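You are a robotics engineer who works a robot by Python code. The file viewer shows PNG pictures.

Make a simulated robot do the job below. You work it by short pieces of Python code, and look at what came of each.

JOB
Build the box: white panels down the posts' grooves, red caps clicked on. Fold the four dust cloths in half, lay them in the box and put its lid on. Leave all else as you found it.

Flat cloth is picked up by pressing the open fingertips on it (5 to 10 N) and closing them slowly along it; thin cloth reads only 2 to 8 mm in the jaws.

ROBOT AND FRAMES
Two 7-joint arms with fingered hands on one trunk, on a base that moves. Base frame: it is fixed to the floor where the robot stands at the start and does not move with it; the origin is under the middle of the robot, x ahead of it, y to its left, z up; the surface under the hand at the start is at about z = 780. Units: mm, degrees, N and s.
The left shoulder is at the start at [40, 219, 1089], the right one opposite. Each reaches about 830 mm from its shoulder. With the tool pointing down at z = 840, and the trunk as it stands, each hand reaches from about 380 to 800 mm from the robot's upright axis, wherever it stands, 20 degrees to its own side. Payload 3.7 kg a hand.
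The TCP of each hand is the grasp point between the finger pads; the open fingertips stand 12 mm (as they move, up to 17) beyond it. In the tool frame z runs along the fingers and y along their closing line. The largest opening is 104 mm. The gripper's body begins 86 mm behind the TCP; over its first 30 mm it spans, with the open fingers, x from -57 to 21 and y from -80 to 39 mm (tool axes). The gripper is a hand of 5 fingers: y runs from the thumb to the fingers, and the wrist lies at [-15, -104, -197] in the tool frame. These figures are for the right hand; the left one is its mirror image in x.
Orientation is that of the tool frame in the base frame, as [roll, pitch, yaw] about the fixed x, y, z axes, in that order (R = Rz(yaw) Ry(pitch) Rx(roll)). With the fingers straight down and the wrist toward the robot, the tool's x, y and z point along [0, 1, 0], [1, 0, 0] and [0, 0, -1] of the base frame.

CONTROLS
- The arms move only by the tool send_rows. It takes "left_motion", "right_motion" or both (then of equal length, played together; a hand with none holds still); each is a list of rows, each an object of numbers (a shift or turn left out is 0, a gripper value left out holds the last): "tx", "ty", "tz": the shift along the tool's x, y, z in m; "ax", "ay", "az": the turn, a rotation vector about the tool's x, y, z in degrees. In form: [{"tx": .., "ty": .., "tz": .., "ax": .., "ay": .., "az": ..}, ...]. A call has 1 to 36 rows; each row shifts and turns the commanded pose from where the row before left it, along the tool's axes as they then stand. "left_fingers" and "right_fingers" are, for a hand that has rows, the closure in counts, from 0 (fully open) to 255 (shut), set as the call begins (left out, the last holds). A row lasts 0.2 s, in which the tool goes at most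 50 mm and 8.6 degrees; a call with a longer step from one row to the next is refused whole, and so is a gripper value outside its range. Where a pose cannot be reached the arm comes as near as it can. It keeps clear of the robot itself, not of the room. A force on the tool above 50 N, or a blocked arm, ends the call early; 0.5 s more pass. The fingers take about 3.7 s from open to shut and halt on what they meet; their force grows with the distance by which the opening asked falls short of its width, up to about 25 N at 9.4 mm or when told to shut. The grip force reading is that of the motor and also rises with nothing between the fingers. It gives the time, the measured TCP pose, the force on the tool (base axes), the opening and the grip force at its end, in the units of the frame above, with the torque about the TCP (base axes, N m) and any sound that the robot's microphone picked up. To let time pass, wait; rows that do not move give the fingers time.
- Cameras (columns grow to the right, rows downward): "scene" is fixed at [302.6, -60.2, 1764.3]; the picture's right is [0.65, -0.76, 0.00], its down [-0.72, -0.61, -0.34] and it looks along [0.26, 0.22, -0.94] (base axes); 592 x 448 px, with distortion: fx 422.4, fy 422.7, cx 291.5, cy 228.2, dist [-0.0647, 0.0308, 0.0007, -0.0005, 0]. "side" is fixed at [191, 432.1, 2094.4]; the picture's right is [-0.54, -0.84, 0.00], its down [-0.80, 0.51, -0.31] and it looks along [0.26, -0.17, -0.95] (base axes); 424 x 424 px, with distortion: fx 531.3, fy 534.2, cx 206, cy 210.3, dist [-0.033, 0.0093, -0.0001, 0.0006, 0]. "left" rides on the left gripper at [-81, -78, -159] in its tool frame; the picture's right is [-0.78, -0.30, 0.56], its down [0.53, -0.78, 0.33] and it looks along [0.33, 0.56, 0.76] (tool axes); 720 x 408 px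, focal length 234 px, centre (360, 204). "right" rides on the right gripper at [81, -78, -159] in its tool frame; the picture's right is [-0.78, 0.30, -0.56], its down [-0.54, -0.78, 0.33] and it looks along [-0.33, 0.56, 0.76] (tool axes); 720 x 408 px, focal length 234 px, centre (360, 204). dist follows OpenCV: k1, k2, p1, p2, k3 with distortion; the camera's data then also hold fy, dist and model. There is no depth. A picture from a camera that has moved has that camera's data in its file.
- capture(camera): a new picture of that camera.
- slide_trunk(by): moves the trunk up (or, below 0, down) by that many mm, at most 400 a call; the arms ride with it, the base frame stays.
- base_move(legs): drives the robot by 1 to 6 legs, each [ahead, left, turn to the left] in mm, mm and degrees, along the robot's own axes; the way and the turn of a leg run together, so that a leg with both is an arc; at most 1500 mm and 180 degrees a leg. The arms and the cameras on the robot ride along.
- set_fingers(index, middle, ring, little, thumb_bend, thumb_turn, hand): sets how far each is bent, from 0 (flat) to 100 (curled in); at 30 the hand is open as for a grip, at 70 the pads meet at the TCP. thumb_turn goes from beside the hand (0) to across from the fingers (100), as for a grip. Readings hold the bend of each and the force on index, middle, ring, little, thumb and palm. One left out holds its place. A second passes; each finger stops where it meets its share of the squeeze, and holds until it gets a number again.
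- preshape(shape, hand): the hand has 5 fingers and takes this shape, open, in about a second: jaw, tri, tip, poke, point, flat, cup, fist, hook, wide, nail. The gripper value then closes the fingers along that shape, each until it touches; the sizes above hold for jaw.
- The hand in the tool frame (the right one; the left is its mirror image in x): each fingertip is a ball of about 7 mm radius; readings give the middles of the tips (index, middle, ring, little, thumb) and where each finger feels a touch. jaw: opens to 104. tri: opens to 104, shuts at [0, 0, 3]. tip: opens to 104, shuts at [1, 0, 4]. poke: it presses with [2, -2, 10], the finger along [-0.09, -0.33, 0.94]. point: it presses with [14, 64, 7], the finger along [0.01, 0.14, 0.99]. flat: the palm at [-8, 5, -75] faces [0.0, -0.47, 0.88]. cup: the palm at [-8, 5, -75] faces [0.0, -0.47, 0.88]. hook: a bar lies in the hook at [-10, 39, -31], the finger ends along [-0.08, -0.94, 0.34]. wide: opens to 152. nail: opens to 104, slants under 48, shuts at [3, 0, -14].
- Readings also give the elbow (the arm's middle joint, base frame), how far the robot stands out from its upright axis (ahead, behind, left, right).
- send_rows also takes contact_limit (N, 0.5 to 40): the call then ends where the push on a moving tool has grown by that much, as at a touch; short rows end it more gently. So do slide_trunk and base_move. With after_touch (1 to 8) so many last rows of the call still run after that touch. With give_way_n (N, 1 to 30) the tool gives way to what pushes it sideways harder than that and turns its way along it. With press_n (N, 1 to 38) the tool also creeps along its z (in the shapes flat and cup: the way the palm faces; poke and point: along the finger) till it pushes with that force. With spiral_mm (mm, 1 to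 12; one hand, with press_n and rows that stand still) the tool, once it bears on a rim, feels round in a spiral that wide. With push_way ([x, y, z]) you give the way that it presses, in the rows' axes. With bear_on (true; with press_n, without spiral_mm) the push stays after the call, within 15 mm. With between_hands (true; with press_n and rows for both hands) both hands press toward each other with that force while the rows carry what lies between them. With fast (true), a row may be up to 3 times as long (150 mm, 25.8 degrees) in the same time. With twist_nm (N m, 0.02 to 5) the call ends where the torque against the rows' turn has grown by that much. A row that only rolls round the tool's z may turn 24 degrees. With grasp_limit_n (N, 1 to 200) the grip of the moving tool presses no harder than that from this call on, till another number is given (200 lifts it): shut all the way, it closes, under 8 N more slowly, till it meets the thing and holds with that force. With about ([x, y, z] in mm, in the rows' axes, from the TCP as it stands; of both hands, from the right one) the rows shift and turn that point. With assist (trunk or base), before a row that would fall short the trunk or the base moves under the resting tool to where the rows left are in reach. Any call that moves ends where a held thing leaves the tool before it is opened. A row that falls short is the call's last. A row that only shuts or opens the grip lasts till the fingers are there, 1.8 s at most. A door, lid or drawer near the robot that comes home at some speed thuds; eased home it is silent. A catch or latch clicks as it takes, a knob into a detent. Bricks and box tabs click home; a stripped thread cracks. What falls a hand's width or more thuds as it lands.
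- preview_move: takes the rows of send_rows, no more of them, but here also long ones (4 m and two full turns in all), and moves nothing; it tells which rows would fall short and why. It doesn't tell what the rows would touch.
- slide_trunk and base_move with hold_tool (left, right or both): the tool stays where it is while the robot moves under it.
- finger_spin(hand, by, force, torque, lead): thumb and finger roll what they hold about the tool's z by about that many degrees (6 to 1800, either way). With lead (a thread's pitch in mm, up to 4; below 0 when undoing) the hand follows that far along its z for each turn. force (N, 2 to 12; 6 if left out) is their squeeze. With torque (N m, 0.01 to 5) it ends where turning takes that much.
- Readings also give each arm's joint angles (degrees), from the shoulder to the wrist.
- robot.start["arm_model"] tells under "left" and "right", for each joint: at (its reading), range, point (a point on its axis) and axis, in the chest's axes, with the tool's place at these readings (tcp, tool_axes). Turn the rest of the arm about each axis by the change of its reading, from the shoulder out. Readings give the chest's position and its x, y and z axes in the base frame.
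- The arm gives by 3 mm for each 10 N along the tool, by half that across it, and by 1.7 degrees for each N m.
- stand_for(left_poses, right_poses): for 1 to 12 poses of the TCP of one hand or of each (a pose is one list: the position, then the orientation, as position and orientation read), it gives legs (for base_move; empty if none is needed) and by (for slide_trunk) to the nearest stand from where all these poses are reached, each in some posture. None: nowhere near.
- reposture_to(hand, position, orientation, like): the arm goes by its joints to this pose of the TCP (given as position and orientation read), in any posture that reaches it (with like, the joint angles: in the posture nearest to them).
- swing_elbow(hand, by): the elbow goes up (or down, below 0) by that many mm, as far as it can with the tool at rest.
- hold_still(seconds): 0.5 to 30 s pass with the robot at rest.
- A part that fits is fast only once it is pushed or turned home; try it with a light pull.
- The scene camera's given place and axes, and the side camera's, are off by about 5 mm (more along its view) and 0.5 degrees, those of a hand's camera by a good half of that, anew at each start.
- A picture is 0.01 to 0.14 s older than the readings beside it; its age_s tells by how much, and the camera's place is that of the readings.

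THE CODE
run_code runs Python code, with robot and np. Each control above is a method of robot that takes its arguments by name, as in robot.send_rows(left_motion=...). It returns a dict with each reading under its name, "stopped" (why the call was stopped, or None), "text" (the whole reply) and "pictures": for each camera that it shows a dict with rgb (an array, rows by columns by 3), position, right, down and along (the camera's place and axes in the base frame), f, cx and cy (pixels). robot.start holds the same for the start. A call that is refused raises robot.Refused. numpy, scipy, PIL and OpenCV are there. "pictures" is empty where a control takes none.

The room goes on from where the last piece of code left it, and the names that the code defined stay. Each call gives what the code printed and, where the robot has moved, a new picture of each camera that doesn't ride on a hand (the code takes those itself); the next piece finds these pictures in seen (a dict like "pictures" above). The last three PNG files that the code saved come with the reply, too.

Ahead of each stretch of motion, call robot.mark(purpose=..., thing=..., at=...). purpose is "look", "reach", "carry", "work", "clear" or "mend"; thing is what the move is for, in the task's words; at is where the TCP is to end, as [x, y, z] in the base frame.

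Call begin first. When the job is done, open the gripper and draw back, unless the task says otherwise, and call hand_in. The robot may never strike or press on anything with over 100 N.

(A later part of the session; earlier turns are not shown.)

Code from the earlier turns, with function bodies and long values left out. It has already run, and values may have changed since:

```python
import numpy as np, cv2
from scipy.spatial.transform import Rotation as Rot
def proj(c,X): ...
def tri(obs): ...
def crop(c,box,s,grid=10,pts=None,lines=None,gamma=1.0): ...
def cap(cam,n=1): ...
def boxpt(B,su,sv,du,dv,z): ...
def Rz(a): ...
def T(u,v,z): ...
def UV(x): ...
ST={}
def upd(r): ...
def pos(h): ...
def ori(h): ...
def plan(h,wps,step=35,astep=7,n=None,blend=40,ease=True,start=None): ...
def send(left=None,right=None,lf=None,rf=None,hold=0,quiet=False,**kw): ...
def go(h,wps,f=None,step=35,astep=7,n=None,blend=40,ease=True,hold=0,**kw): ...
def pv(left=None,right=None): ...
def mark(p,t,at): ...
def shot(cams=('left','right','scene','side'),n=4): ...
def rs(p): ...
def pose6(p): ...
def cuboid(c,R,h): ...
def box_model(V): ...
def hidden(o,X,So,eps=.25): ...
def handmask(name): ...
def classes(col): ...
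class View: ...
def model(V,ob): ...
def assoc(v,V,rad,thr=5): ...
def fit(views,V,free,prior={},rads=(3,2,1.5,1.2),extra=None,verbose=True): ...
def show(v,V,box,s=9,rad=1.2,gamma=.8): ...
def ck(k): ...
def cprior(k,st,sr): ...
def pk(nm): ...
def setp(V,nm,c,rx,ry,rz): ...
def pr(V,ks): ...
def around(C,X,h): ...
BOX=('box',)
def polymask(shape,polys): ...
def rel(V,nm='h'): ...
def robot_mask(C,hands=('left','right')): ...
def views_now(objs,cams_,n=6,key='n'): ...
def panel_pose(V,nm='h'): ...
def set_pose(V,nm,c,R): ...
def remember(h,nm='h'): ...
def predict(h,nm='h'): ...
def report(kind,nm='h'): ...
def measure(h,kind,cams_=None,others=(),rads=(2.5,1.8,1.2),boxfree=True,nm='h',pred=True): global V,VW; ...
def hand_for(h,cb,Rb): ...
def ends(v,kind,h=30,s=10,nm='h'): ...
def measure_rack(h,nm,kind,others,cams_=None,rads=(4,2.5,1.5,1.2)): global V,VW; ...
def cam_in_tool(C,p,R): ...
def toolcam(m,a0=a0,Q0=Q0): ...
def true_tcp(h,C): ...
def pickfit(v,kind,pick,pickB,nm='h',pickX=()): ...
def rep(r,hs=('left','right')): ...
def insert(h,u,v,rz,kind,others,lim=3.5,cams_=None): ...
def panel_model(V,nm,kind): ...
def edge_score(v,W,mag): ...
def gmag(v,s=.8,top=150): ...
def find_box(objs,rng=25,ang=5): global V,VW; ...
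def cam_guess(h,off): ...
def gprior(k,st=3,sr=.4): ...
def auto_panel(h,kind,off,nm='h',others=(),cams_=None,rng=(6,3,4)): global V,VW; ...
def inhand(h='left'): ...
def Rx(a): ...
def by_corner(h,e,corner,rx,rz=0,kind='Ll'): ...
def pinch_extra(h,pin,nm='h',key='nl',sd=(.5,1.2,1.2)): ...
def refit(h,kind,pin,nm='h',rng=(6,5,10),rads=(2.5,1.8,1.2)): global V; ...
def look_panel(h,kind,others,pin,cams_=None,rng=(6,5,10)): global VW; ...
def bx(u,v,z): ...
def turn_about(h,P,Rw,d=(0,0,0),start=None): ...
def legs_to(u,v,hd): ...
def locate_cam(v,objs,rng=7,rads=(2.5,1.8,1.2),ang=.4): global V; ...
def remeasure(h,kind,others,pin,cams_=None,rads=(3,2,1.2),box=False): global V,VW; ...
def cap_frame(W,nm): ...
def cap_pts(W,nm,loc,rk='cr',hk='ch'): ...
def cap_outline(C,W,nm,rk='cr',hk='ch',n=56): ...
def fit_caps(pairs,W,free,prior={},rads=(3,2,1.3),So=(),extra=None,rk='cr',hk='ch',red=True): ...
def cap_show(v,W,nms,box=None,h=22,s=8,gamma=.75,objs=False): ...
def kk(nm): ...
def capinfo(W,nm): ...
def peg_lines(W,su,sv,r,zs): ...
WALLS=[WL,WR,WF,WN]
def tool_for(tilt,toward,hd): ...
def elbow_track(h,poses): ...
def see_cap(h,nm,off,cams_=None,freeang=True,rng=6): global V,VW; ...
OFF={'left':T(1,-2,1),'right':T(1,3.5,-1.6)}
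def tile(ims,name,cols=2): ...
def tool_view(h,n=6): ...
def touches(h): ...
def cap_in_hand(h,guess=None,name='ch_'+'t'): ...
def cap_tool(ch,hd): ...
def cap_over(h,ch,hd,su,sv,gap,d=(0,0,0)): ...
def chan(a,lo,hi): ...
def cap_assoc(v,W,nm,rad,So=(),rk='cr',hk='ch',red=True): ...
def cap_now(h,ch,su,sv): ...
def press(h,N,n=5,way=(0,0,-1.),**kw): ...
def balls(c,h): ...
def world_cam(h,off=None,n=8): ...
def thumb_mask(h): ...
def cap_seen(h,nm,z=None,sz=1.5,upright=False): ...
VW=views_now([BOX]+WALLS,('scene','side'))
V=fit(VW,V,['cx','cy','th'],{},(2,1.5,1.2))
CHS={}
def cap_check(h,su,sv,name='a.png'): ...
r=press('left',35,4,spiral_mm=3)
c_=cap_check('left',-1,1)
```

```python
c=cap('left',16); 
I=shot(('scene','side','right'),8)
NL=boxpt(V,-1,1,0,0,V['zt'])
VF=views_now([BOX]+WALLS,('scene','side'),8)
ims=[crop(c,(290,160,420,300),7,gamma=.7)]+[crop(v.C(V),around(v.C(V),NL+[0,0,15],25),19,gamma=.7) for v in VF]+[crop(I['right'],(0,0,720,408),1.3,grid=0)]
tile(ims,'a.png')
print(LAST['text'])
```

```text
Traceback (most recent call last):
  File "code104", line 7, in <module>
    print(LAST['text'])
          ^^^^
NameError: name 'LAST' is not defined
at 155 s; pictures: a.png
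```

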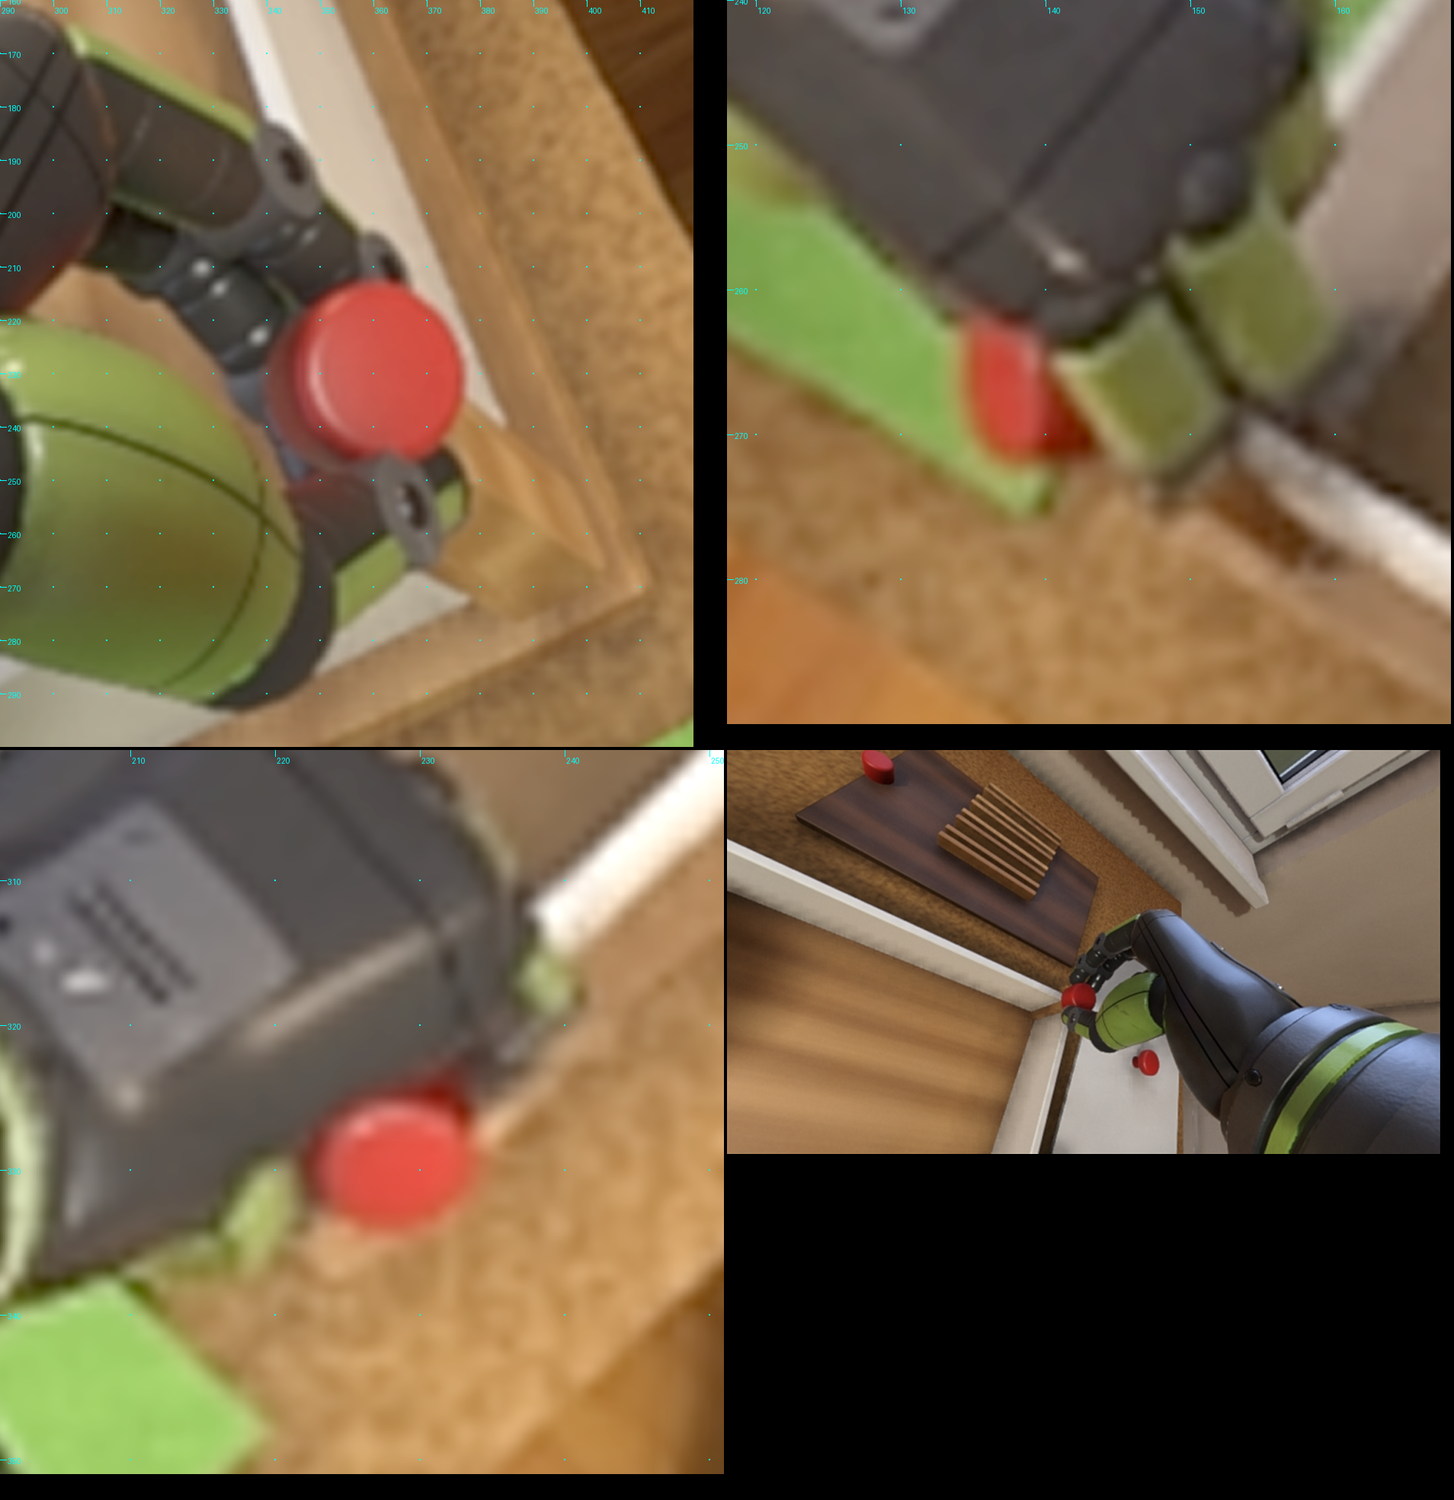

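```python
print(r['text'])
Vold=dict(V)
V=fit(VF,V,['cx','cy','th'],{},(4,3,2,1.5,1.2)); pr(V,['cx','cy','th'])
OFF['left']=T(.5,-1,0.5)
pt,Rt=see_cap('left','c3',OFF['left'],('left',))
wl=View('t',world_cam('left',n=16),[],polymask((408,720),[[(358,246),(364,243),(378,243),(380,270),(340,270),(345,250)]]),'none')
F3=[]
for v,poly in zip(VF,([(128,255),(135,261),(140,262),(140.5,265),(143,269),(146,275),(160,275),(160,250),(128,250)],[(215,330),(222,326),(226,323.5),(233,322),(236,326),(245,320),(235,305),(210,315)])):
    w=View(v.key,v.cam,[],polymask(v.img.shape[:2],[poly]),v.camkey); F3.append(w)
X,e=tri([(wl.cam,(362.5,229.5)),(F3[1].C(V),(228,329.7))]); print('top centre',X,e)
a0=T(-.7,.3,.62);a0/=np.linalg.norm(a0)
W=dict(V);W.update(zip(kk('m'),[*(X-a0*9.6),a0[0]/a0[2],a0[1]/a0[2]]))
W=fit_caps([(wl,'m')]+[(w,'m') for w in F3],W,kk('m'),{},rads=(4,3,2,1.3)); capinfo(W,'m')
cm,Rm_=cap_frame(W,'m'); NL=boxpt(V,-1,1,0,0,V['zt'])
print('cap rel post (box axes)',Rz(-V['th'])@(cm-NL),'axis',(Rz(-V['th'])@Rm_[:,2]).round(2))
print('cap in tool',ori('left').T@(cm-pt),(ori('left').T@Rm_[:,2]).round(2))
tp=pt+np.array(ST['left_fingertips'])@Rt.T; print('tips rel post',(tp-NL)@Rz(V['th']))
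d=(tp-cm)@Rm_; print('tips in cap frame r,z',np.c_[np.hypot(d[:,0],d[:,1]),d[:,2]])
tile([cap_show(w,W,'m',h=h_,s=600/2/h_) for w,h_ in zip([wl]+F3,(30,15,15))],'a.png',3)
```

```text
time: 155.1
left_position: [273.9, 333.4, 873.6]
left_orientation: [177.9, 8.1, 9.8]
left_force: [-1.1, -0.3, 3.5]
left_mean force: [-0.22, 0.64, 15.57]
left_moment: [0.03, -0.03, 0.05]
left_width: 9.2
left_finger_force: 24.7
left_shape: tri
left_bend: [66.0, 73.0, 100.0, 100.0, 66.0, 100.0]
left_finger forces: [12.9, 10.9, 0.0, 0.1, 19.1, 0.0]
left_fingertips: [[-8.9, 13.1, 3.1], [9.4, 1.8, -1.3], [24.7, -4.0, -64.2], [36.8, -5.7, -69.6], [-4.3, -7.8, 0.9]]
left_touch: [[-10.1, 13.0, 11.0], [8.7, -0.2, 4.6], -, -, [-1.0, -7.7, 3.6]]
left_joint angles: [90.0, 61.7, -95.1, 114.9, 120.4, -60.0, -44.3]
left_elbow: [69.1, 635.0, 1088.2]
right_position: [504.5, 61.5, 883.4]
right_orientation: [179.3, 0.4, 94.2]
right_force: [-0.7, -0.6, 6.2]
right_mean force: [-0.83, -2.31, 31.43]
right_moment: [0.01, -0.02, 0.02]
right_width: 15.5
right_finger_force: 25.0
right_shape: tri
right_bend: [67.0, 65.0, 100.0, 100.0, 62.0, 100.0]
right_finger forces: [14.5, 17.6, 0.0, 0.0, 23.1, 0.0]
right_fingertips: [[7.9, 12.6, 3.1], [-10.1, 14.7, 2.7], [-25.3, -4.1, -66.4], [-36.9, -5.1, -71.4], [2.1, -18.0, 3.7]]
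right_touch: [[4.9, 9.8, 2.8], [-8.1, 11.6, 2.8], -, -, [0.7, -12.4, 3.0]]
right_joint angles: [77.0, 40.5, -75.3, 107.7, -133.3, 86.1, -110.5]
right_elbow: [306.0, -236.2, 1038.0]
left joints allow a turn about the tool's z of: [160.0, -180.0]
the left tool went since the first touch: [4.2, 3.3, -12.8]
trunk travel left (down, up): [-328.0, 144.0]
robot x, y, heading: [-46.8, 115.1, 10.2]
stands out: [590.0, 390.0, 560.0, 480.0]
chest position: [-49.2, 118.0, 1089.7]
chest axes: [[0.9845, 0.1753, -0.0006], [-0.1753, 0.9845, -0.0006], [0.0005, 0.0007, 1.0]]
stopped in row 4 (left hand): it sank and bears again, or is held from two sides; the commanded pose is now the measured one
n [239, 341] rms 0.41
cx=389.66±0.08  cy=196.05±0.09  th=10.27±0.04
n [410] rms 0.52
left true-told UV [-0.61 -0.49  1.66] [ 0.33 -0.41  0.14]
cap in tool (world model) [256.81 152.76  55.25]
top centre [260.96 330.95 895.34] [-0.13  0.17  0.58  0.19]
n [53, 34, 43] rms 0.62
m centre UV [314.8  282.95 891.18] tilt 57.1 toward 160 (UV) sd [0.13 0.19 0.31 0.12 0.05]
cap rel post (box axes) [-7.76  0.26 26.02] axis [-0.78  0.31  0.54]
cap in tool [ -9.48   3.44 -14.62] [-0.85 -0.28 -0.44]
tips rel post [[ -9.68 -10.05   8.62]
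 [  9.06   1.29  10.19]
 [ 32.6    8.98  70.28]
 [ 45.31  10.79  73.96]
 [ -4.81  10.89   9.53]]
tips in cap frame r,z [[ 17.   -11.11]
 [  8.69 -21.43]
 [ 60.34  -4.83]
 [ 71.26 -12.21]
 [ 18.16  -8.01]]
at 155 s; pictures: a.png
```

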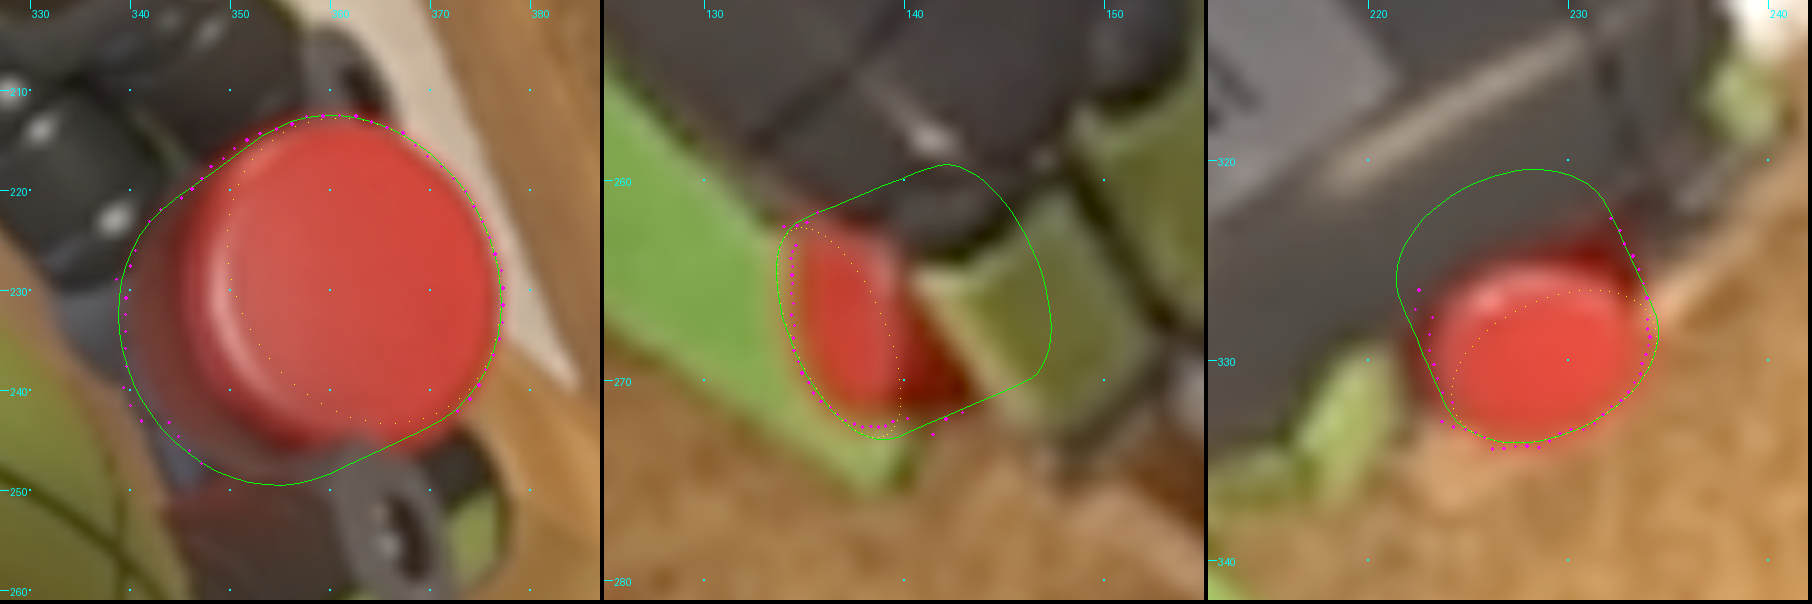

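```python
wl.ring=False
# manual ring points (outer edge of the bright bevel) to pin the tilt
def ringres(U):
    C=wl.C(U); t=np.linspace(0,2*np.pi,360); p=proj(C,cap_pts(U,'m',np.c_[t,np.ones(360),np.full(360,.9)]))
    return [np.linalg.norm(p-q,axis=1).min()/.3 for q in[(347.7,229.5),(348.3,235),(350,239.3),(348.7,224),(352.5,218.2),(353.5,242.5)]]
a0=T(-.62,.3,.72);W.update(max=a0[0]/a0[2],may=a0[1]/a0[2])
W=fit_caps([(wl,'m')]+[(w,'m') for w in F3],W,kk('m'),{},rads=(3,2,1.3),extra=ringres); capinfo(W,'m')
cm,Rm_=cap_frame(W,'m')
print('cap rel post (box axes)',Rz(-V['th'])@(cm-NL),'axis',(Rz(-V['th'])@Rm_[:,2]).round(2))
d=(tp-cm)@Rm_; print('tips in cap frame r,z',np.c_[np.hypot(d[:,0],d[:,1]),d[:,2]][[0,1,4]])
t=np.linspace(0,2*np.pi,72); pts=np.concatenate([cap_pts(W,'m',np.c_[t,np.full(72,s),np.full(72,s*b)]) for s in(1,-1) for b in(0,.5,1,1.5)]); q=(pts-NL)@Rz(V['th'])
print('outermost',q[q[:,0].argmin()],'lowest',q[q[:,2].argmin()],'highest',q[q[:,2].argmax()]); print(UV(NL))
tile([cap_show(w,W,'m',h=h_,s=600/2/h_) for w,h_ in zip([wl]+F3,(30,15,15))],'a.png',3)
def fence_R(yaw,pron=0,dip=0):
    f=np.array([np.sin(np.radians(yaw)),np.cos(np.radians(yaw)),0]); x=np.array([0,0,1.]); n=np.cross(x,f)
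    Wm=np.stack([x,f,n],1); Wm=Rot.from_rotvec(-f*np.radians(pron)).as_matrix()@Wm
    s=np.cross([0,0,1.],f); Wm=Rot.from_rotvec(s*np.radians(dip)).as_matrix()@Wm
    Tm=np.array([[1,0,0],[0,.882,.471],[0,-.471,.882]]).T
    return Rz(V['th'])@Wm@Tm.T
TIPM=np.array([-8,106,-19.])
for yaw,pron,dip in[(25,0,0),(25,0,15),(25,15,15),(20,15,25),(30,10,10)]:
    Rf=fence_R(yaw,pron,dip); Xf=NL+bx(-31,12,5)-Rf@TIPM
    P=plan('right',[(pos('right')+[0,0,90],None),(Xf+bx(-10,-60,90),Rf),(Xf,Rf)])
    e=elbow_track('right',P); print(yaw,pron,dip,len(P),'wrist',UV(Xf+Rf@[-15,-104,-197]),'cam',UV(Xf+Rf@[81,-78,-159]),'max err',e[:,3].max().round(1)); print(e[-1])
```

```text
n [55, 30, 42] rms 0.76
m centre UV [314.54 282.69 891.6 ] tilt 52.8 toward 141 (UV) sd [0.12 0.17 0.3  0.03 0.03]
cap rel post (box axes) [-8.03 -0.   26.43] axis [-0.61  0.51  0.6 ]
tips in cap frame r,z [[ 14.13 -14.88]
 [ 13.15 -19.61]
 [ 19.26  -6.63]]
outermost [-23.05  -0.2   25.46] lowest [-8.75  0.27 11.4 ] highest [-7.67 -0.7  41.47]
[322.57 282.87 865.16]
25 0 0 22 wrist [236.22  24.49 863.16] cam [233.18  70.43 959.16] max err 0.0
[ 122.97 -244.88  831.92    0.     20.54   31.75  -62.41  120.04  -79.     23.69 -156.01]
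25 0 15 20 wrist [239.18  31.23 933.04] cam [ 245.57   98.64 1015.2 ] max err 0.0
[ 171.56 -244.87  858.61    0.     32.13   32.02  -65.23  128.25 -112.23   33.58 -106.12]
25 15 15 19 wrist [240.62  34.91 947.79] cam [ 224.02  109.95 1021.48] max err 0.0
[ 189.05 -244.    871.05    0.     36.69   31.97  -67.49  129.26 -117.25   38.77 -111.46]
20 15 25 19 wrist [268.99  47.95 991.37] cam [ 249.72  132.48 1053.17] max err 0.0
[ 227.51 -226.73  895.77    0.     45.79   28.59  -65.72  126.83 -106.34   51.78 -108.98]
30 10 10 20 wrist [215.45  34.23 920.03] cam [ 209.37  101.4  1002.41] max err 10.7
[ 173.06 -251.04  863.77    0.     33.44   33.47  -72.54  130.1  -132.14   27.29  -99.48]
at 155 s; pictures: a.png
```

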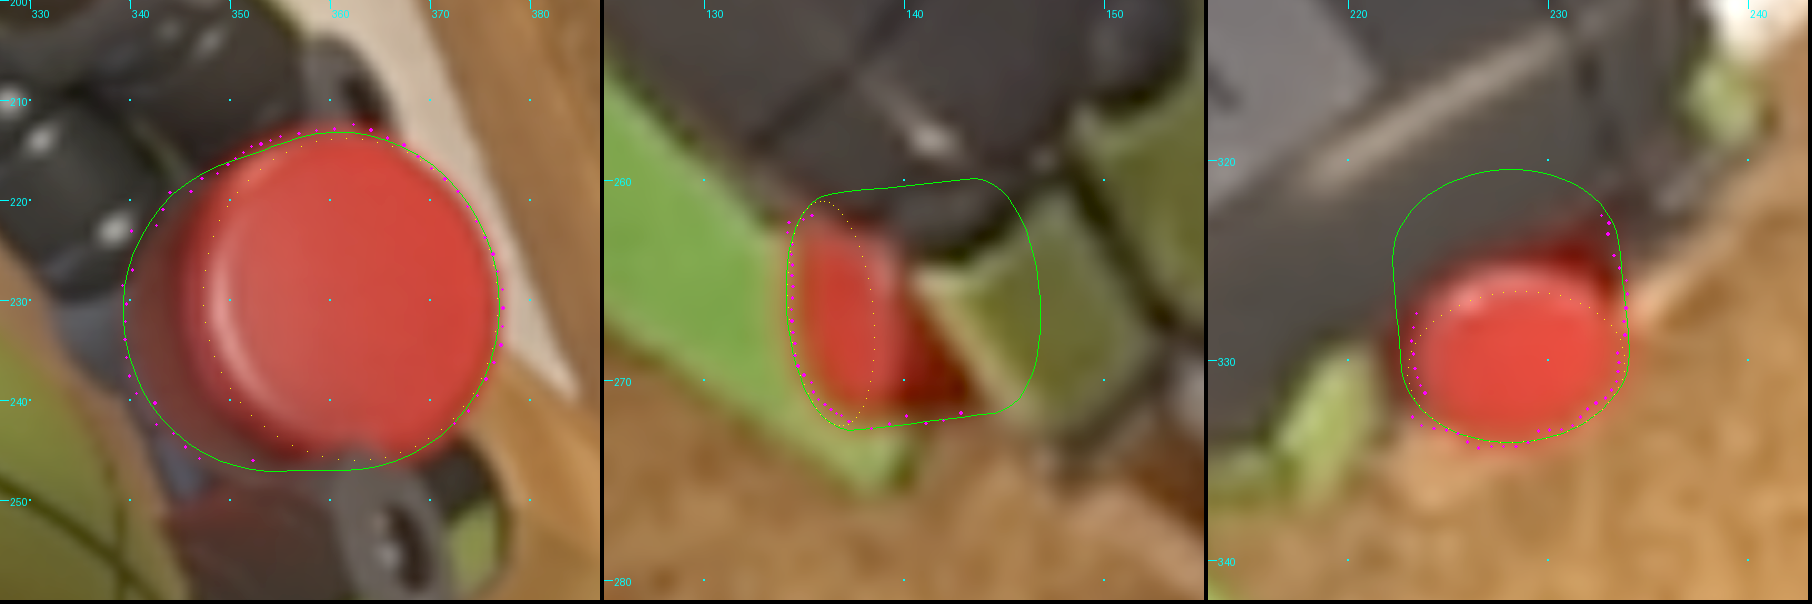

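```python
REF=cap('left',8)
def left_view(name='a.png',extra=()):
    c=cap('left',8); tile([crop(REF,(300,180,420,290),6,gamma=.7),crop(c,(300,180,420,290),6,gamma=.7)]+list(extra),name); return c
p0=pos('right'); mark('clear','red cap',p0+[0,0,70])
send(right=[(p0+[0,0,2.5],ori('right'))],rf=162,hold=3,quiet=True); print(ST['right_width'],ST['right_force'])
p1=pos('right')
r=go('right',[(p1+[-5,0,70],None)],step=20)
mark('mend','red cap',NL+bx(-60,-80,20))
r=upd(robot.preshape(shape='flat',hand='right')); print(ST['right_fingertips'],ST['right_bend'],ST['left_force'],ST['left_finger forces'],ST['left_position'],ST['left_fingertips'])
left_view(extra=[crop(cap('right',4),(0,0,720,408),1.,grid=0)])
```

```text
38.3 [0.0, 0.0, -0.3]
t=158.7 right p=[499.6  62.3 950.7] uv=[503.19 -16.62] head=4.30 z=[0.009, -0.006, -1.0] F=[-0.2, -0.3, -0.6] M=[0.04, -0.05, 0.03] w=38.3 gf=0.1 ff=[0.1, 0.0, 0.0, 0.1, 0.0, 0.0] q=[84.2, 39.6, -71.6, 107.9, -125.7, 92.7, -112.6]
  > left_touch: [[-10.1, 12.8, 11.0], [8.1, -0.1, 5.0], -, -, [-0.4, -8.5, 3.4]]
  > right joints allow a turn about the tool's z of: [140.0, -50.0]
  elbow right [ 272.81 -277.09 1070.9 ]
[[10.4, 93.8, -21.2], [-11.4, 104.3, -16.1], [-32.8, 88.1, -15.5], [-56.5, 66.7, -27.8], [46.2, 53.6, -45.4]] [1.0, 2.0, 9.0, 15.0, 72.0, 14.0] [0.1, -0.2, 4.4] [13.0, 12.1, 0.0, 0.0, 19.8, 0.1] [275.2, 333.7, 873.7] [[-8.9, 13.1, 3.1], [9.4, 1.8, -1.3], [24.7, -4.0, -64.2], [36.8, -5.7, -69.6], [-4.3, -7.8, 0.9]]
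at 160 s; pictures: scene, side, a.png
```

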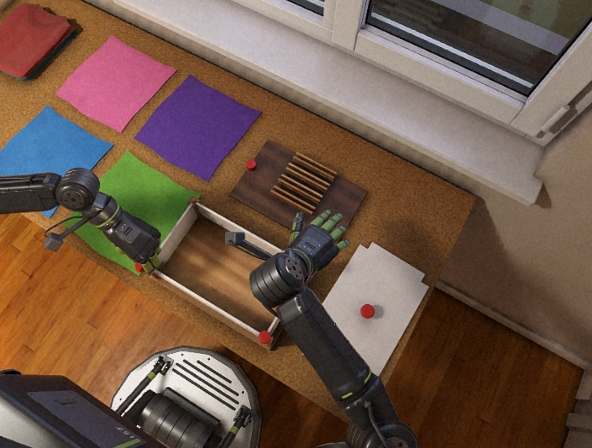

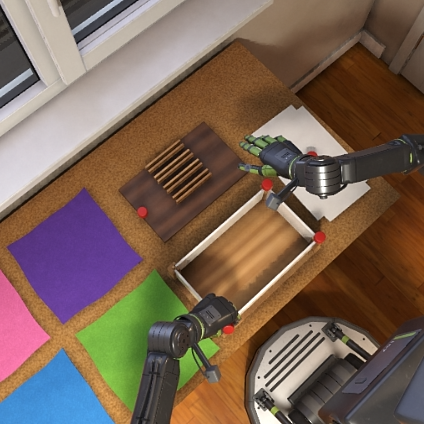

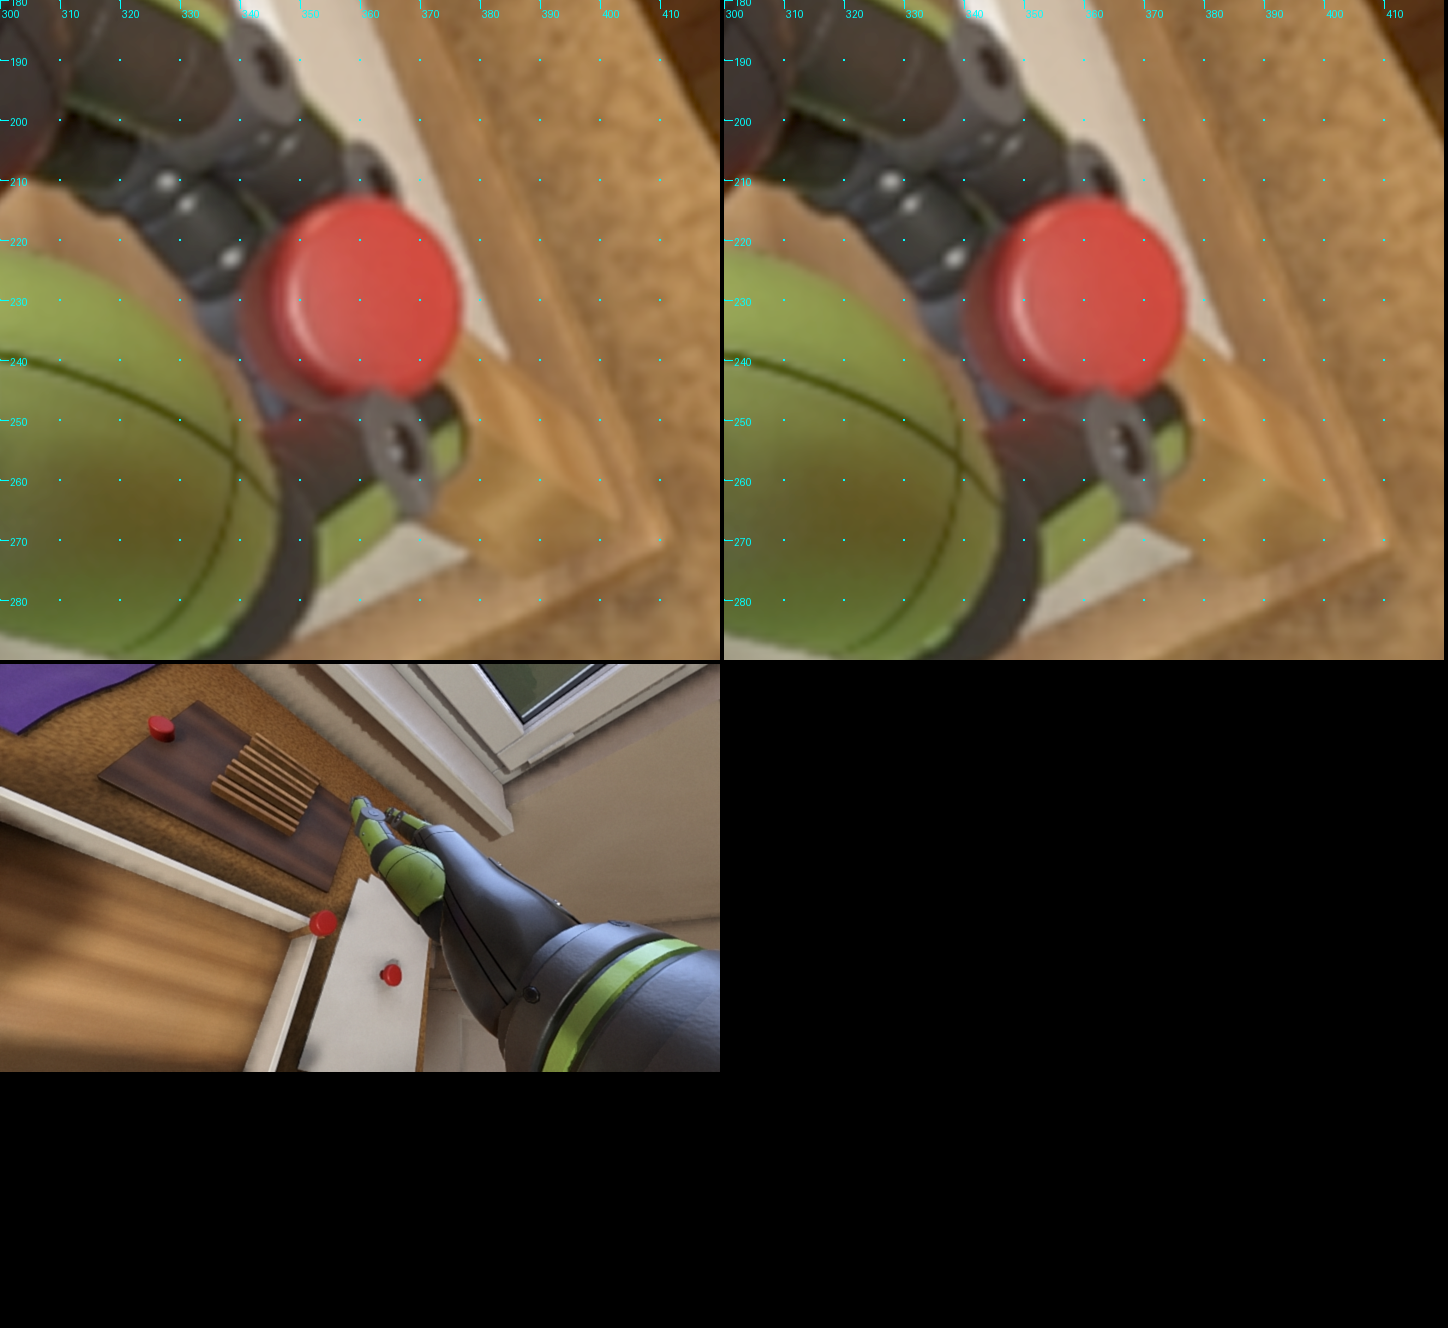

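```python
def hand_balls(h,X,R,elbow=None,tipsT=None):
    mx=np.array([-1 if h=='left' else 1,1,1.]); tpp=np.array(ST[h+'_fingertips'] if tipsT is None else tipsT)*mx; B=[]
    def seg(a,b,r1,r2,n=5):
        for s in np.linspace(0,1,n): B.append(np.r_[np.array(a,float)*(1-s)+np.array(b,float)*s,r1*(1-s)+r2*s])
    for k,x in enumerate((12,-10,-30,-46)):
        kn=np.array([x,28,-58.]); L=np.linalg.norm(tpp[k]-kn); full=(78,87,78,62)[k]; d=(tpp[k]-kn)/L; o=np.cross(d,[1.,0,0]);o=-o/np.linalg.norm(o)
        o*=np.sign(o@[0,d[2],-d[1]]) or 1; mid=(kn+tpp[k])/2+o*np.sqrt(max(full**2-L**2,0))/2*.8
        seg(kn,mid,12,11);seg(mid,tpp[k],11,7.5)
        seg([x,22,-62],[x*.7-4,-45,-118],14,20)
    seg([3,-35,-75],tpp[4],21,9,7); seg([-15,-50,-125],[-15,-104,-197],42,52); seg([0,-75,-160],[81,-82,-165],14,14);B.append([81,-82,-168,28])
    B=np.array(B); B[:,:3]=X+(B[:,:3]*mx)@R.T
    if elbow is not None:
        w=X+R@(mx*[-15,-104,-197]); B=np.r_[B,[np.r_[w*(1-s)+np.array(elbow)*s,50+12*s] for s in np.linspace(0,1,8)]]
    return B
def box_clear(B,solid=True):
    q=(B[:,:3]-[V['cx'],V['cy'],0])@Rz(V['th']); out=[]
    def sd(c,hh): d=abs(q-c)-hh; return np.linalg.norm(np.maximum(d,0),axis=1)+np.minimum(d.max(1),0)-B[:,3]
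    if solid: out.append(sd([0,0,821],np.array([V['b']+3,V['a']+3,44])))
    else:
        for s in(1,-1): out+=[sd([s*V['b'],0,821],np.array([3,V['a'],44])),sd([0,s*V['a'],821],np.array([V['b'],3,44]))]
    for su in(1,-1):
        for sv in(1,-1): out.append(sd([su*V['b'],sv*V['a'],831],np.array([12,12,54])))
    return np.min(out)
def table_clear(B):
    q=np.array([UV(b[:3]) for b in B]); du=np.maximum(273-q[:,0],0); return (np.hypot(du,np.maximum(q[:,2]-777.3,0))-B[:,3]).min()
def pair_clear(A,B): return (np.linalg.norm(A[:,None,:3]-B[None,:,:3],axis=2)-A[:,None,3]-B[None,:,3]).min()
NL=boxpt(V,-1,1,0,0,V['zt'])
TIPM=np.array([-11.4,104.3,-16.1]); Rf=fence_R(22,5,22); Xf=NL+bx(-30,16,-2)-Rf@TIPM-OFF['right']
Xp=Xf+bx(-22,-14,6)
P=plan('right',[(Xf+bx(-5,-110,110),Rf),(Xp,Rf)],step=28,astep=6,blend=60)
e=elbow_track('right',P); LB=hand_balls('left',pos('left'),ori('left'),ST['left_elbow'])
for (X,R),ee in zip(P+[(Xf,Rf)],list(e)+[e[-1]]):
    B=hand_balls('right',X,R,T(*ee[:3])); print(UV(X),'box %.0f table %.0f left %.0f'%(box_clear(B),table_clear(B),pair_clear(B,LB)),ee)
pv(right=P+[(Xf,Rf)])
```

```text
[494.78 -12.71 952.55] box 96 table 181 left 238 [ 271.95 -280.64 1068.91    0.     83.67   40.13  -70.57  108.64 -123.78   92.28 -112.23]
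[477.69  -4.04 955.84] box 84 table 179 left 245 [ 266.95 -287.13 1066.3     0.     82.78   41.53  -68.3   110.89 -119.69   91.38 -111.39]
[456.33   6.8  959.97] box 72 table 176 left 247 [ 260.58 -294.78 1062.44    0.     81.49   43.21  -65.57  113.5  -114.68   89.9  -110.31]
[434.96  17.63 964.09] box 66 table 173 left 233 [ 254.05 -301.95 1057.95    0.     79.99   44.82  -62.97  115.96 -109.83   88.02 -109.24]
[413.6   28.47 968.21] box 63 table 171 left 218 [ 247.37 -308.65 1052.84    0.     78.27   46.36  -60.53  118.3  -105.18   85.75 -108.21]
[392.23  39.31 972.33] box 65 table 168 left 205 [ 240.53 -314.87 1047.12    0.     76.32   47.81  -58.25  120.57 -100.78   83.1  -107.28]
[370.86  50.15 976.45] box 76 table 167 left 193 [ 233.56 -320.56 1040.8     0.     74.12   49.17  -56.14  122.8   -96.67   80.08 -106.47]
[349.5   60.99 980.57] box 78 table 165 left 179 [ 226.52 -325.65 1033.89    0.     71.69   50.41  -54.21  125.02  -92.86   76.72 -105.83]
[328.13  71.82 984.69] box 77 table 164 left 160 [ 219.49 -330.03 1026.37    0.     69.     51.5   -52.48  127.25  -89.41   73.06 -105.36]
[306.77  82.66 988.81] box 75 table 162 left 143 [ 212.59 -333.59 1018.21    0.     66.08   52.38  -50.97  129.5   -86.33   69.13 -105.1 ]
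[285.4   93.5  992.93] box 73 table 160 left 128 [ 205.98 -336.14 1009.3     0.     62.93   53.02  -49.71  131.76  -83.67   64.99 -105.04]
[264.04 104.34 997.05] box 71 table 159 left 111 [ 199.8  -337.5   999.51    0.     59.58   53.33  -48.75  134.02  -81.48   60.7  -105.19]
[ 243.99  114.91 1000.42] box 71 table 158 left 95 [ 194.04 -337.36  988.24    0.     55.95   53.24  -48.17  135.99  -79.73   56.34 -105.91]
[ 229.72  124.31 1000.46] box 71 table 152 left 79 [ 188.09 -335.32  974.1     0.     51.73   52.63  -48.06  136.7   -77.92   52.19 -108.56]
[216.69 135.47 997.27] box 72 table 139 left 63 [ 183.74 -329.94  957.82    0.     47.59   51.15  -48.78  137.06  -77.24   48.48 -111.26]
[201.9  154.55 985.6 ] box 71 table 127 left 48 [ 191.39 -318.31  948.17    0.     47.41   48.28  -52.89  139.22  -85.39   46.42 -105.77]
[194.41 173.51 968.04] box 63 table 112 left 33 [ 197.19 -303.58  933.94    0.     46.15   44.79  -56.97  139.17  -93.18   45.19 -102.57]
[190.7  191.64 948.39] box 45 table 97 left 24 [ 200.06 -288.12  918.34    0.     44.31   41.28  -60.51  137.75  -99.73   44.34 -101.18]
[187.08 209.75 928.69] box 32 table 82 left 26 [ 200.79 -272.09  902.68    0.     42.28   37.79  -63.62  135.76 -105.56   43.63 -100.4 ]
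[184.18 224.24 912.93] box 32 table 67 left 29 [ 199.94 -259.06  890.45    0.     40.59   35.04  -65.81  133.82 -109.66   43.06 -100.2 ]
[182.73 231.48 905.05] box 34 table 60 left 31 [ 199.09 -252.51  884.51    0.     39.73   33.69  -66.82  132.73 -111.53   42.76 -100.24]
[204.42 245.96 899.05] box 12 table 50 left 13 [ 199.09 -252.51  884.51    0.     39.73   33.69  -66.82  132.73 -111.53   42.76 -100.24]
every row is in reach
at 160 s; pictures: scene, side
```

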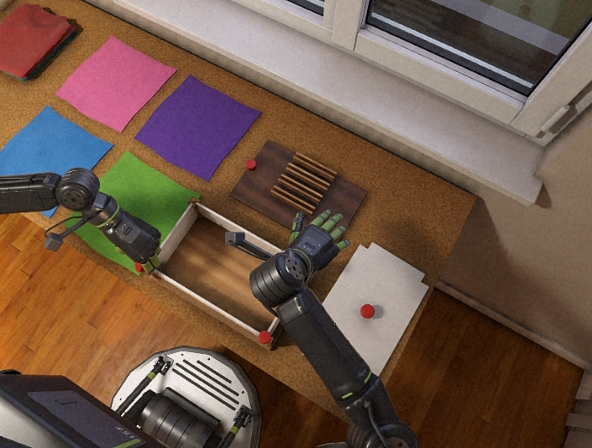

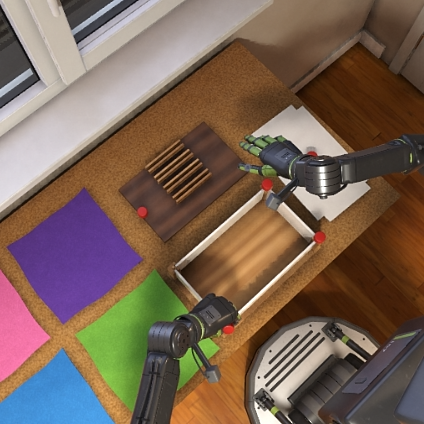

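```python
Xp=Xf+bx(-24,-12,5)
P=plan('right',[(Xf+bx(-14,-95,90),Rf),(Xp,Rf)],step=26,astep=5.5,blend=60)
e=elbow_track('right',P)
print(np.array([[box_clear(B),table_clear(B),pair_clear(B,LB),ee[7]] for (X,R),ee in zip(P,e) for B in[hand_balls('right',X,R,T(*ee[:3]))]]).round(0).T)
mark('mend','red cap',Xf)
r=send(right=P)
print(ST['right_fingertips'],ST['left_force'],ST['left_finger forces'],ST['left_position'],ST['left_fingertips'],ST['chest position'])
left_view(extra=[crop(cap('right',4),(0,0,720,408),1.,grid=0),crop(cap('left',4),(0,0,720,408),1.,grid=0)])
```

```text
[[ 96.  83.  71.  62.  59.  58.  67.  69.  67.  64.  61.  58.  56.  55.  57.  60.  64.  60.  44.  34.  35.  36.]
 [181. 178. 174. 170. 166. 163. 159. 157. 154. 152. 149. 146. 143. 141. 137. 132. 122. 107.  93.  79.  66.  60.]
 [237. 243. 247. 232. 217. 202. 189. 177. 161. 143. 126. 112.  96.  79.  64.  53.  42.  32.  27.  29.  32.  34.]
 [109. 111. 113. 116. 118. 120. 123. 125. 127. 129. 131. 134. 136. 137. 138. 137. 139. 139. 138. 136. 134. 133.]]
t=165.2 right p=[141.7 258.8 905.2] uv=[180.44 233.45] head=48.92 z=[-0.779, 0.577, -0.247] F=[-0.4, 0.9, -0.8] M=[0.04, -0.07, 0.13] w=0.0 gf=0.2 ff=[0.0, 0.1, 0.1, 0.1, 0.1, 0.0] q=[38.1, 33.0, -65.2, 133.2, -112.0, 44.5, -100.3]
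  > left_touch: [[-10.7, 13.2, 10.1], [7.8, -0.1, 4.1], -, -, [-1.4, -8.2, 3.0]]
  > right joints allow a turn about the tool's z of: [360.0, -20.0]
  elbow right [ 193.45 -248.22  879.1 ]
[[11.6, 93.8, -21.0], [-9.9, 105.6, -19.4], [-33.1, 98.2, -24.0], [-54.7, 75.5, -35.5], [41.2, 57.0, -46.9]] [0.0, 0.1, 4.4] [13.1, 12.1, 0.0, 0.1, 20.0, 0.0] [274.9, 334.0, 873.7] [[-8.9, 13.1, 3.1], [9.4, 1.8, -1.3], [24.7, -4.0, -64.2], [36.8, -5.7, -69.6], [-4.3, -7.8, 0.9]] [-48.8, 118.2, 1089.8]
at 165 s; pictures: scene, side, a.png
```

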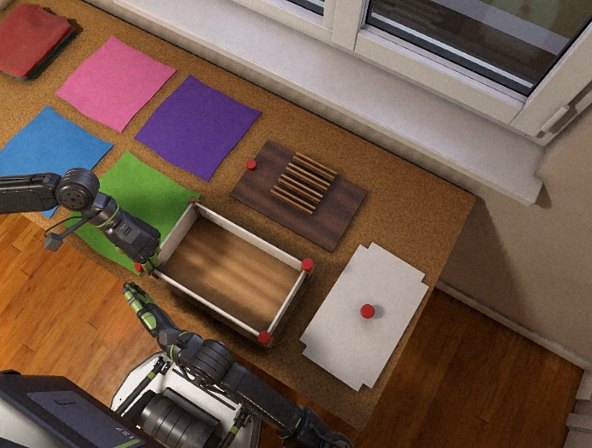

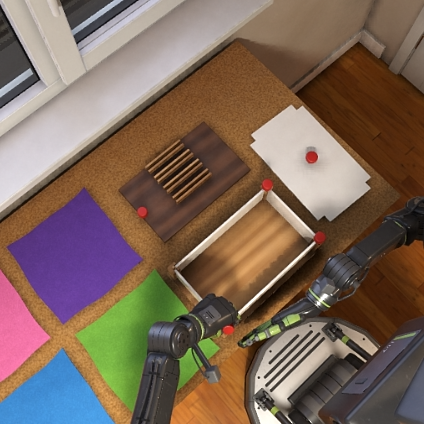

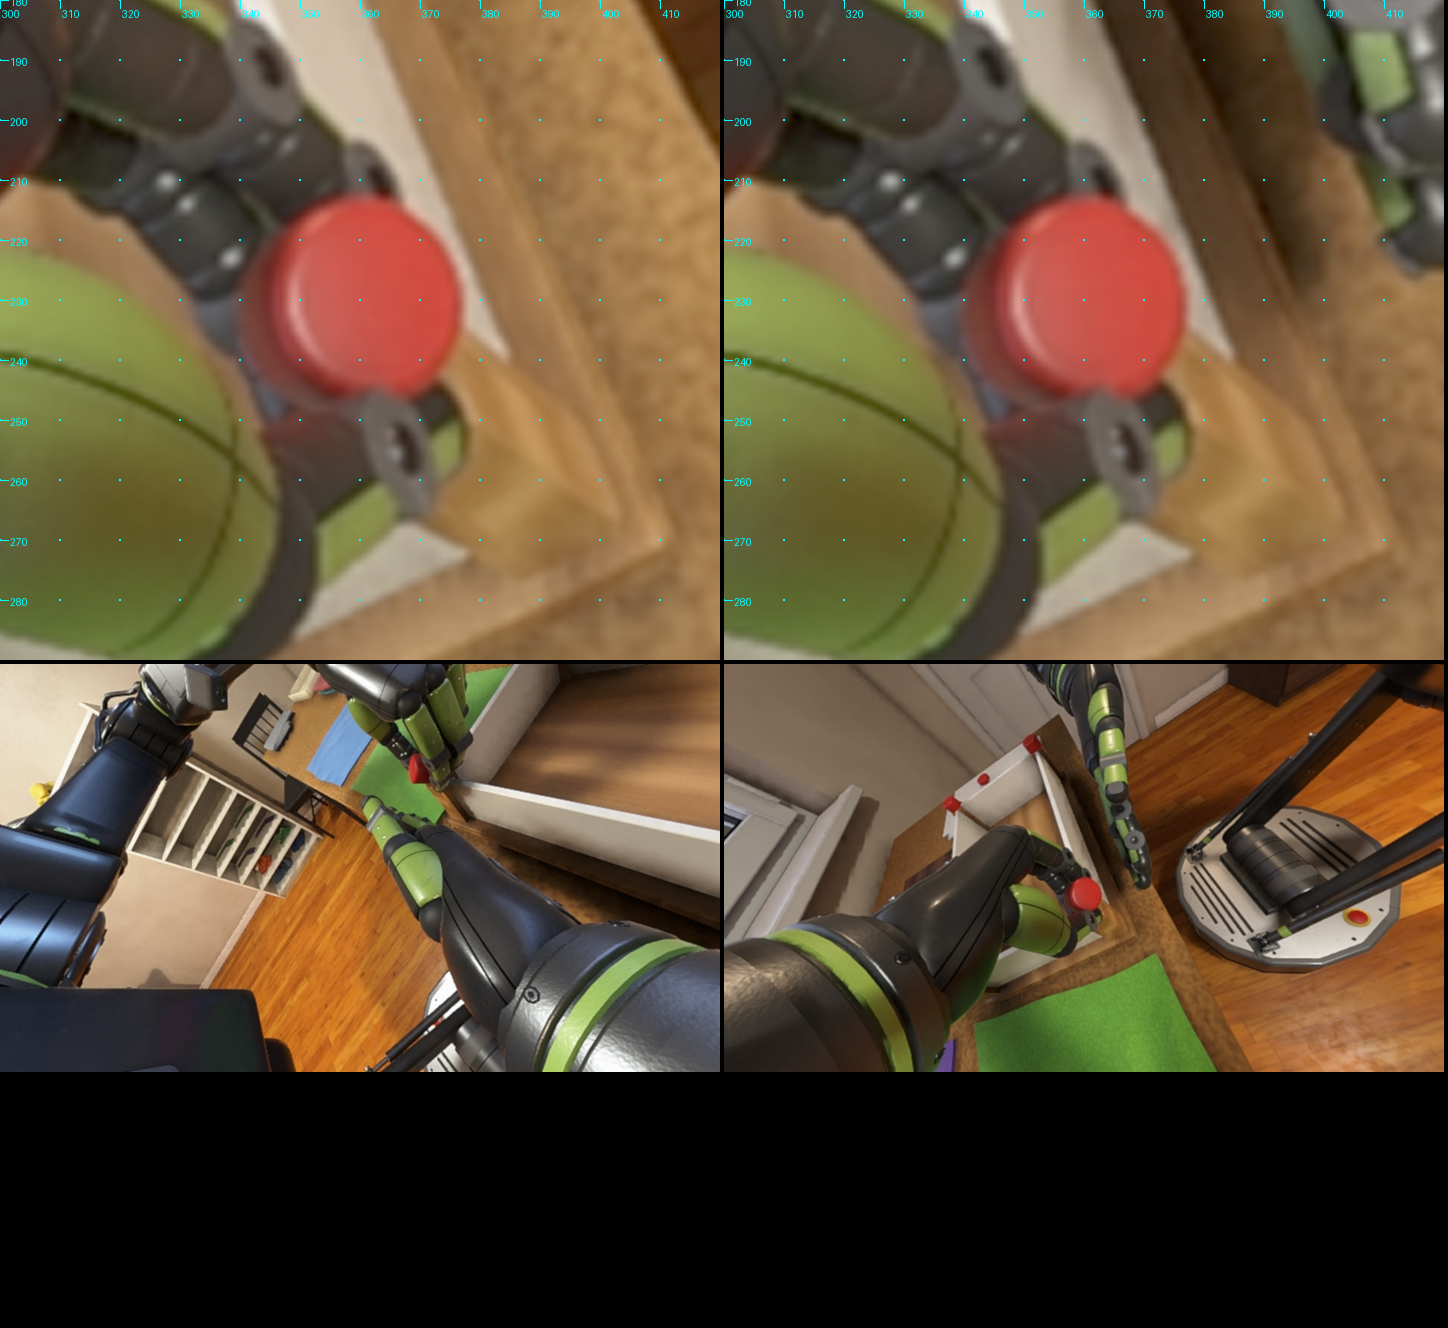

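```python
VF=views_now([BOX]+WALLS,('scene','side'),8); V=fit(VF,V,['cx','cy','th'],{},(2,1.5,1.2)); pr(V,['cx','cy','th'])
pt,Rt=see_cap('left','c3',OFF['left'],('left',)); vl=VW[0]
ptr,Rtr=see_cap('right','c3',OFF['right'],('right',)); vr=VW[0]
NL=boxpt(V,-1,1,0,0,V['zt'])
tr=ptr+np.array(ST['right_fingertips'])@Rtr.T; print('right tips rel post',(tr-NL)@Rz(V['th']))
tp=pt+np.array(ST['left_fingertips'])@Rt.T; print('left tips rel post',(tp-NL)@Rz(V['th']))
def circ(C,X,r=7):
    d=X-C['position'];d/=np.linalg.norm(d);e=np.cross(d,[0,0,1]);e/=np.linalg.norm(e);f=np.cross(d,e); return [X+r*(np.cos(t)*e+np.sin(t)*f) for t in np.linspace(0,2*np.pi,30)]
Cl=vl.C(V);Cr=vr.C(V)
tile([crop(Cl,(330,140,450,270),7,gamma=.7,lines=[circ(Cl,x) for x in tr[:3]]),crop(Cr,(360,50,490,180),7,gamma=.7,lines=[circ(Cr,x) for x in tp[[0,1,4]]]),show(vr,V,(360,50,490,180),7),crop(Cr,(395,75,465,145),13,gamma=.6)],'a.png')
```

```text
n [395, 373] rms 0.39
cx=389.74±0.08  cy=195.79±0.07  th=9.92±0.04
n [384] rms 0.5
left true-told UV [-0.81 -0.7   1.12] [ 0.39 -0.51  0.21]
cap in tool (world model) [255.49 153.22  56.1 ]
n [165] rms 0.48
right true-told UV [ 0.82  0.67 -1.68] [0.46 0.05 0.38]
cap in tool (world model) [-120.68  256.72 -308.03]
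right tips rel post [[-59.02  -0.09  26.8 ]
 [-52.62   0.17   3.08]
 [-56.33 -16.23 -15.13]
 [-66.6  -46.17 -25.73]
 [-67.08 -29.53  71.18]]
left tips rel post [[ -9.69 -10.2    8.17]
 [  8.95   1.28   9.79]
 [ 32.21   9.22  69.96]
 [ 44.9   11.13  73.69]
 [ -4.98  10.77   9.07]]
at 165 s; pictures: a.png
```

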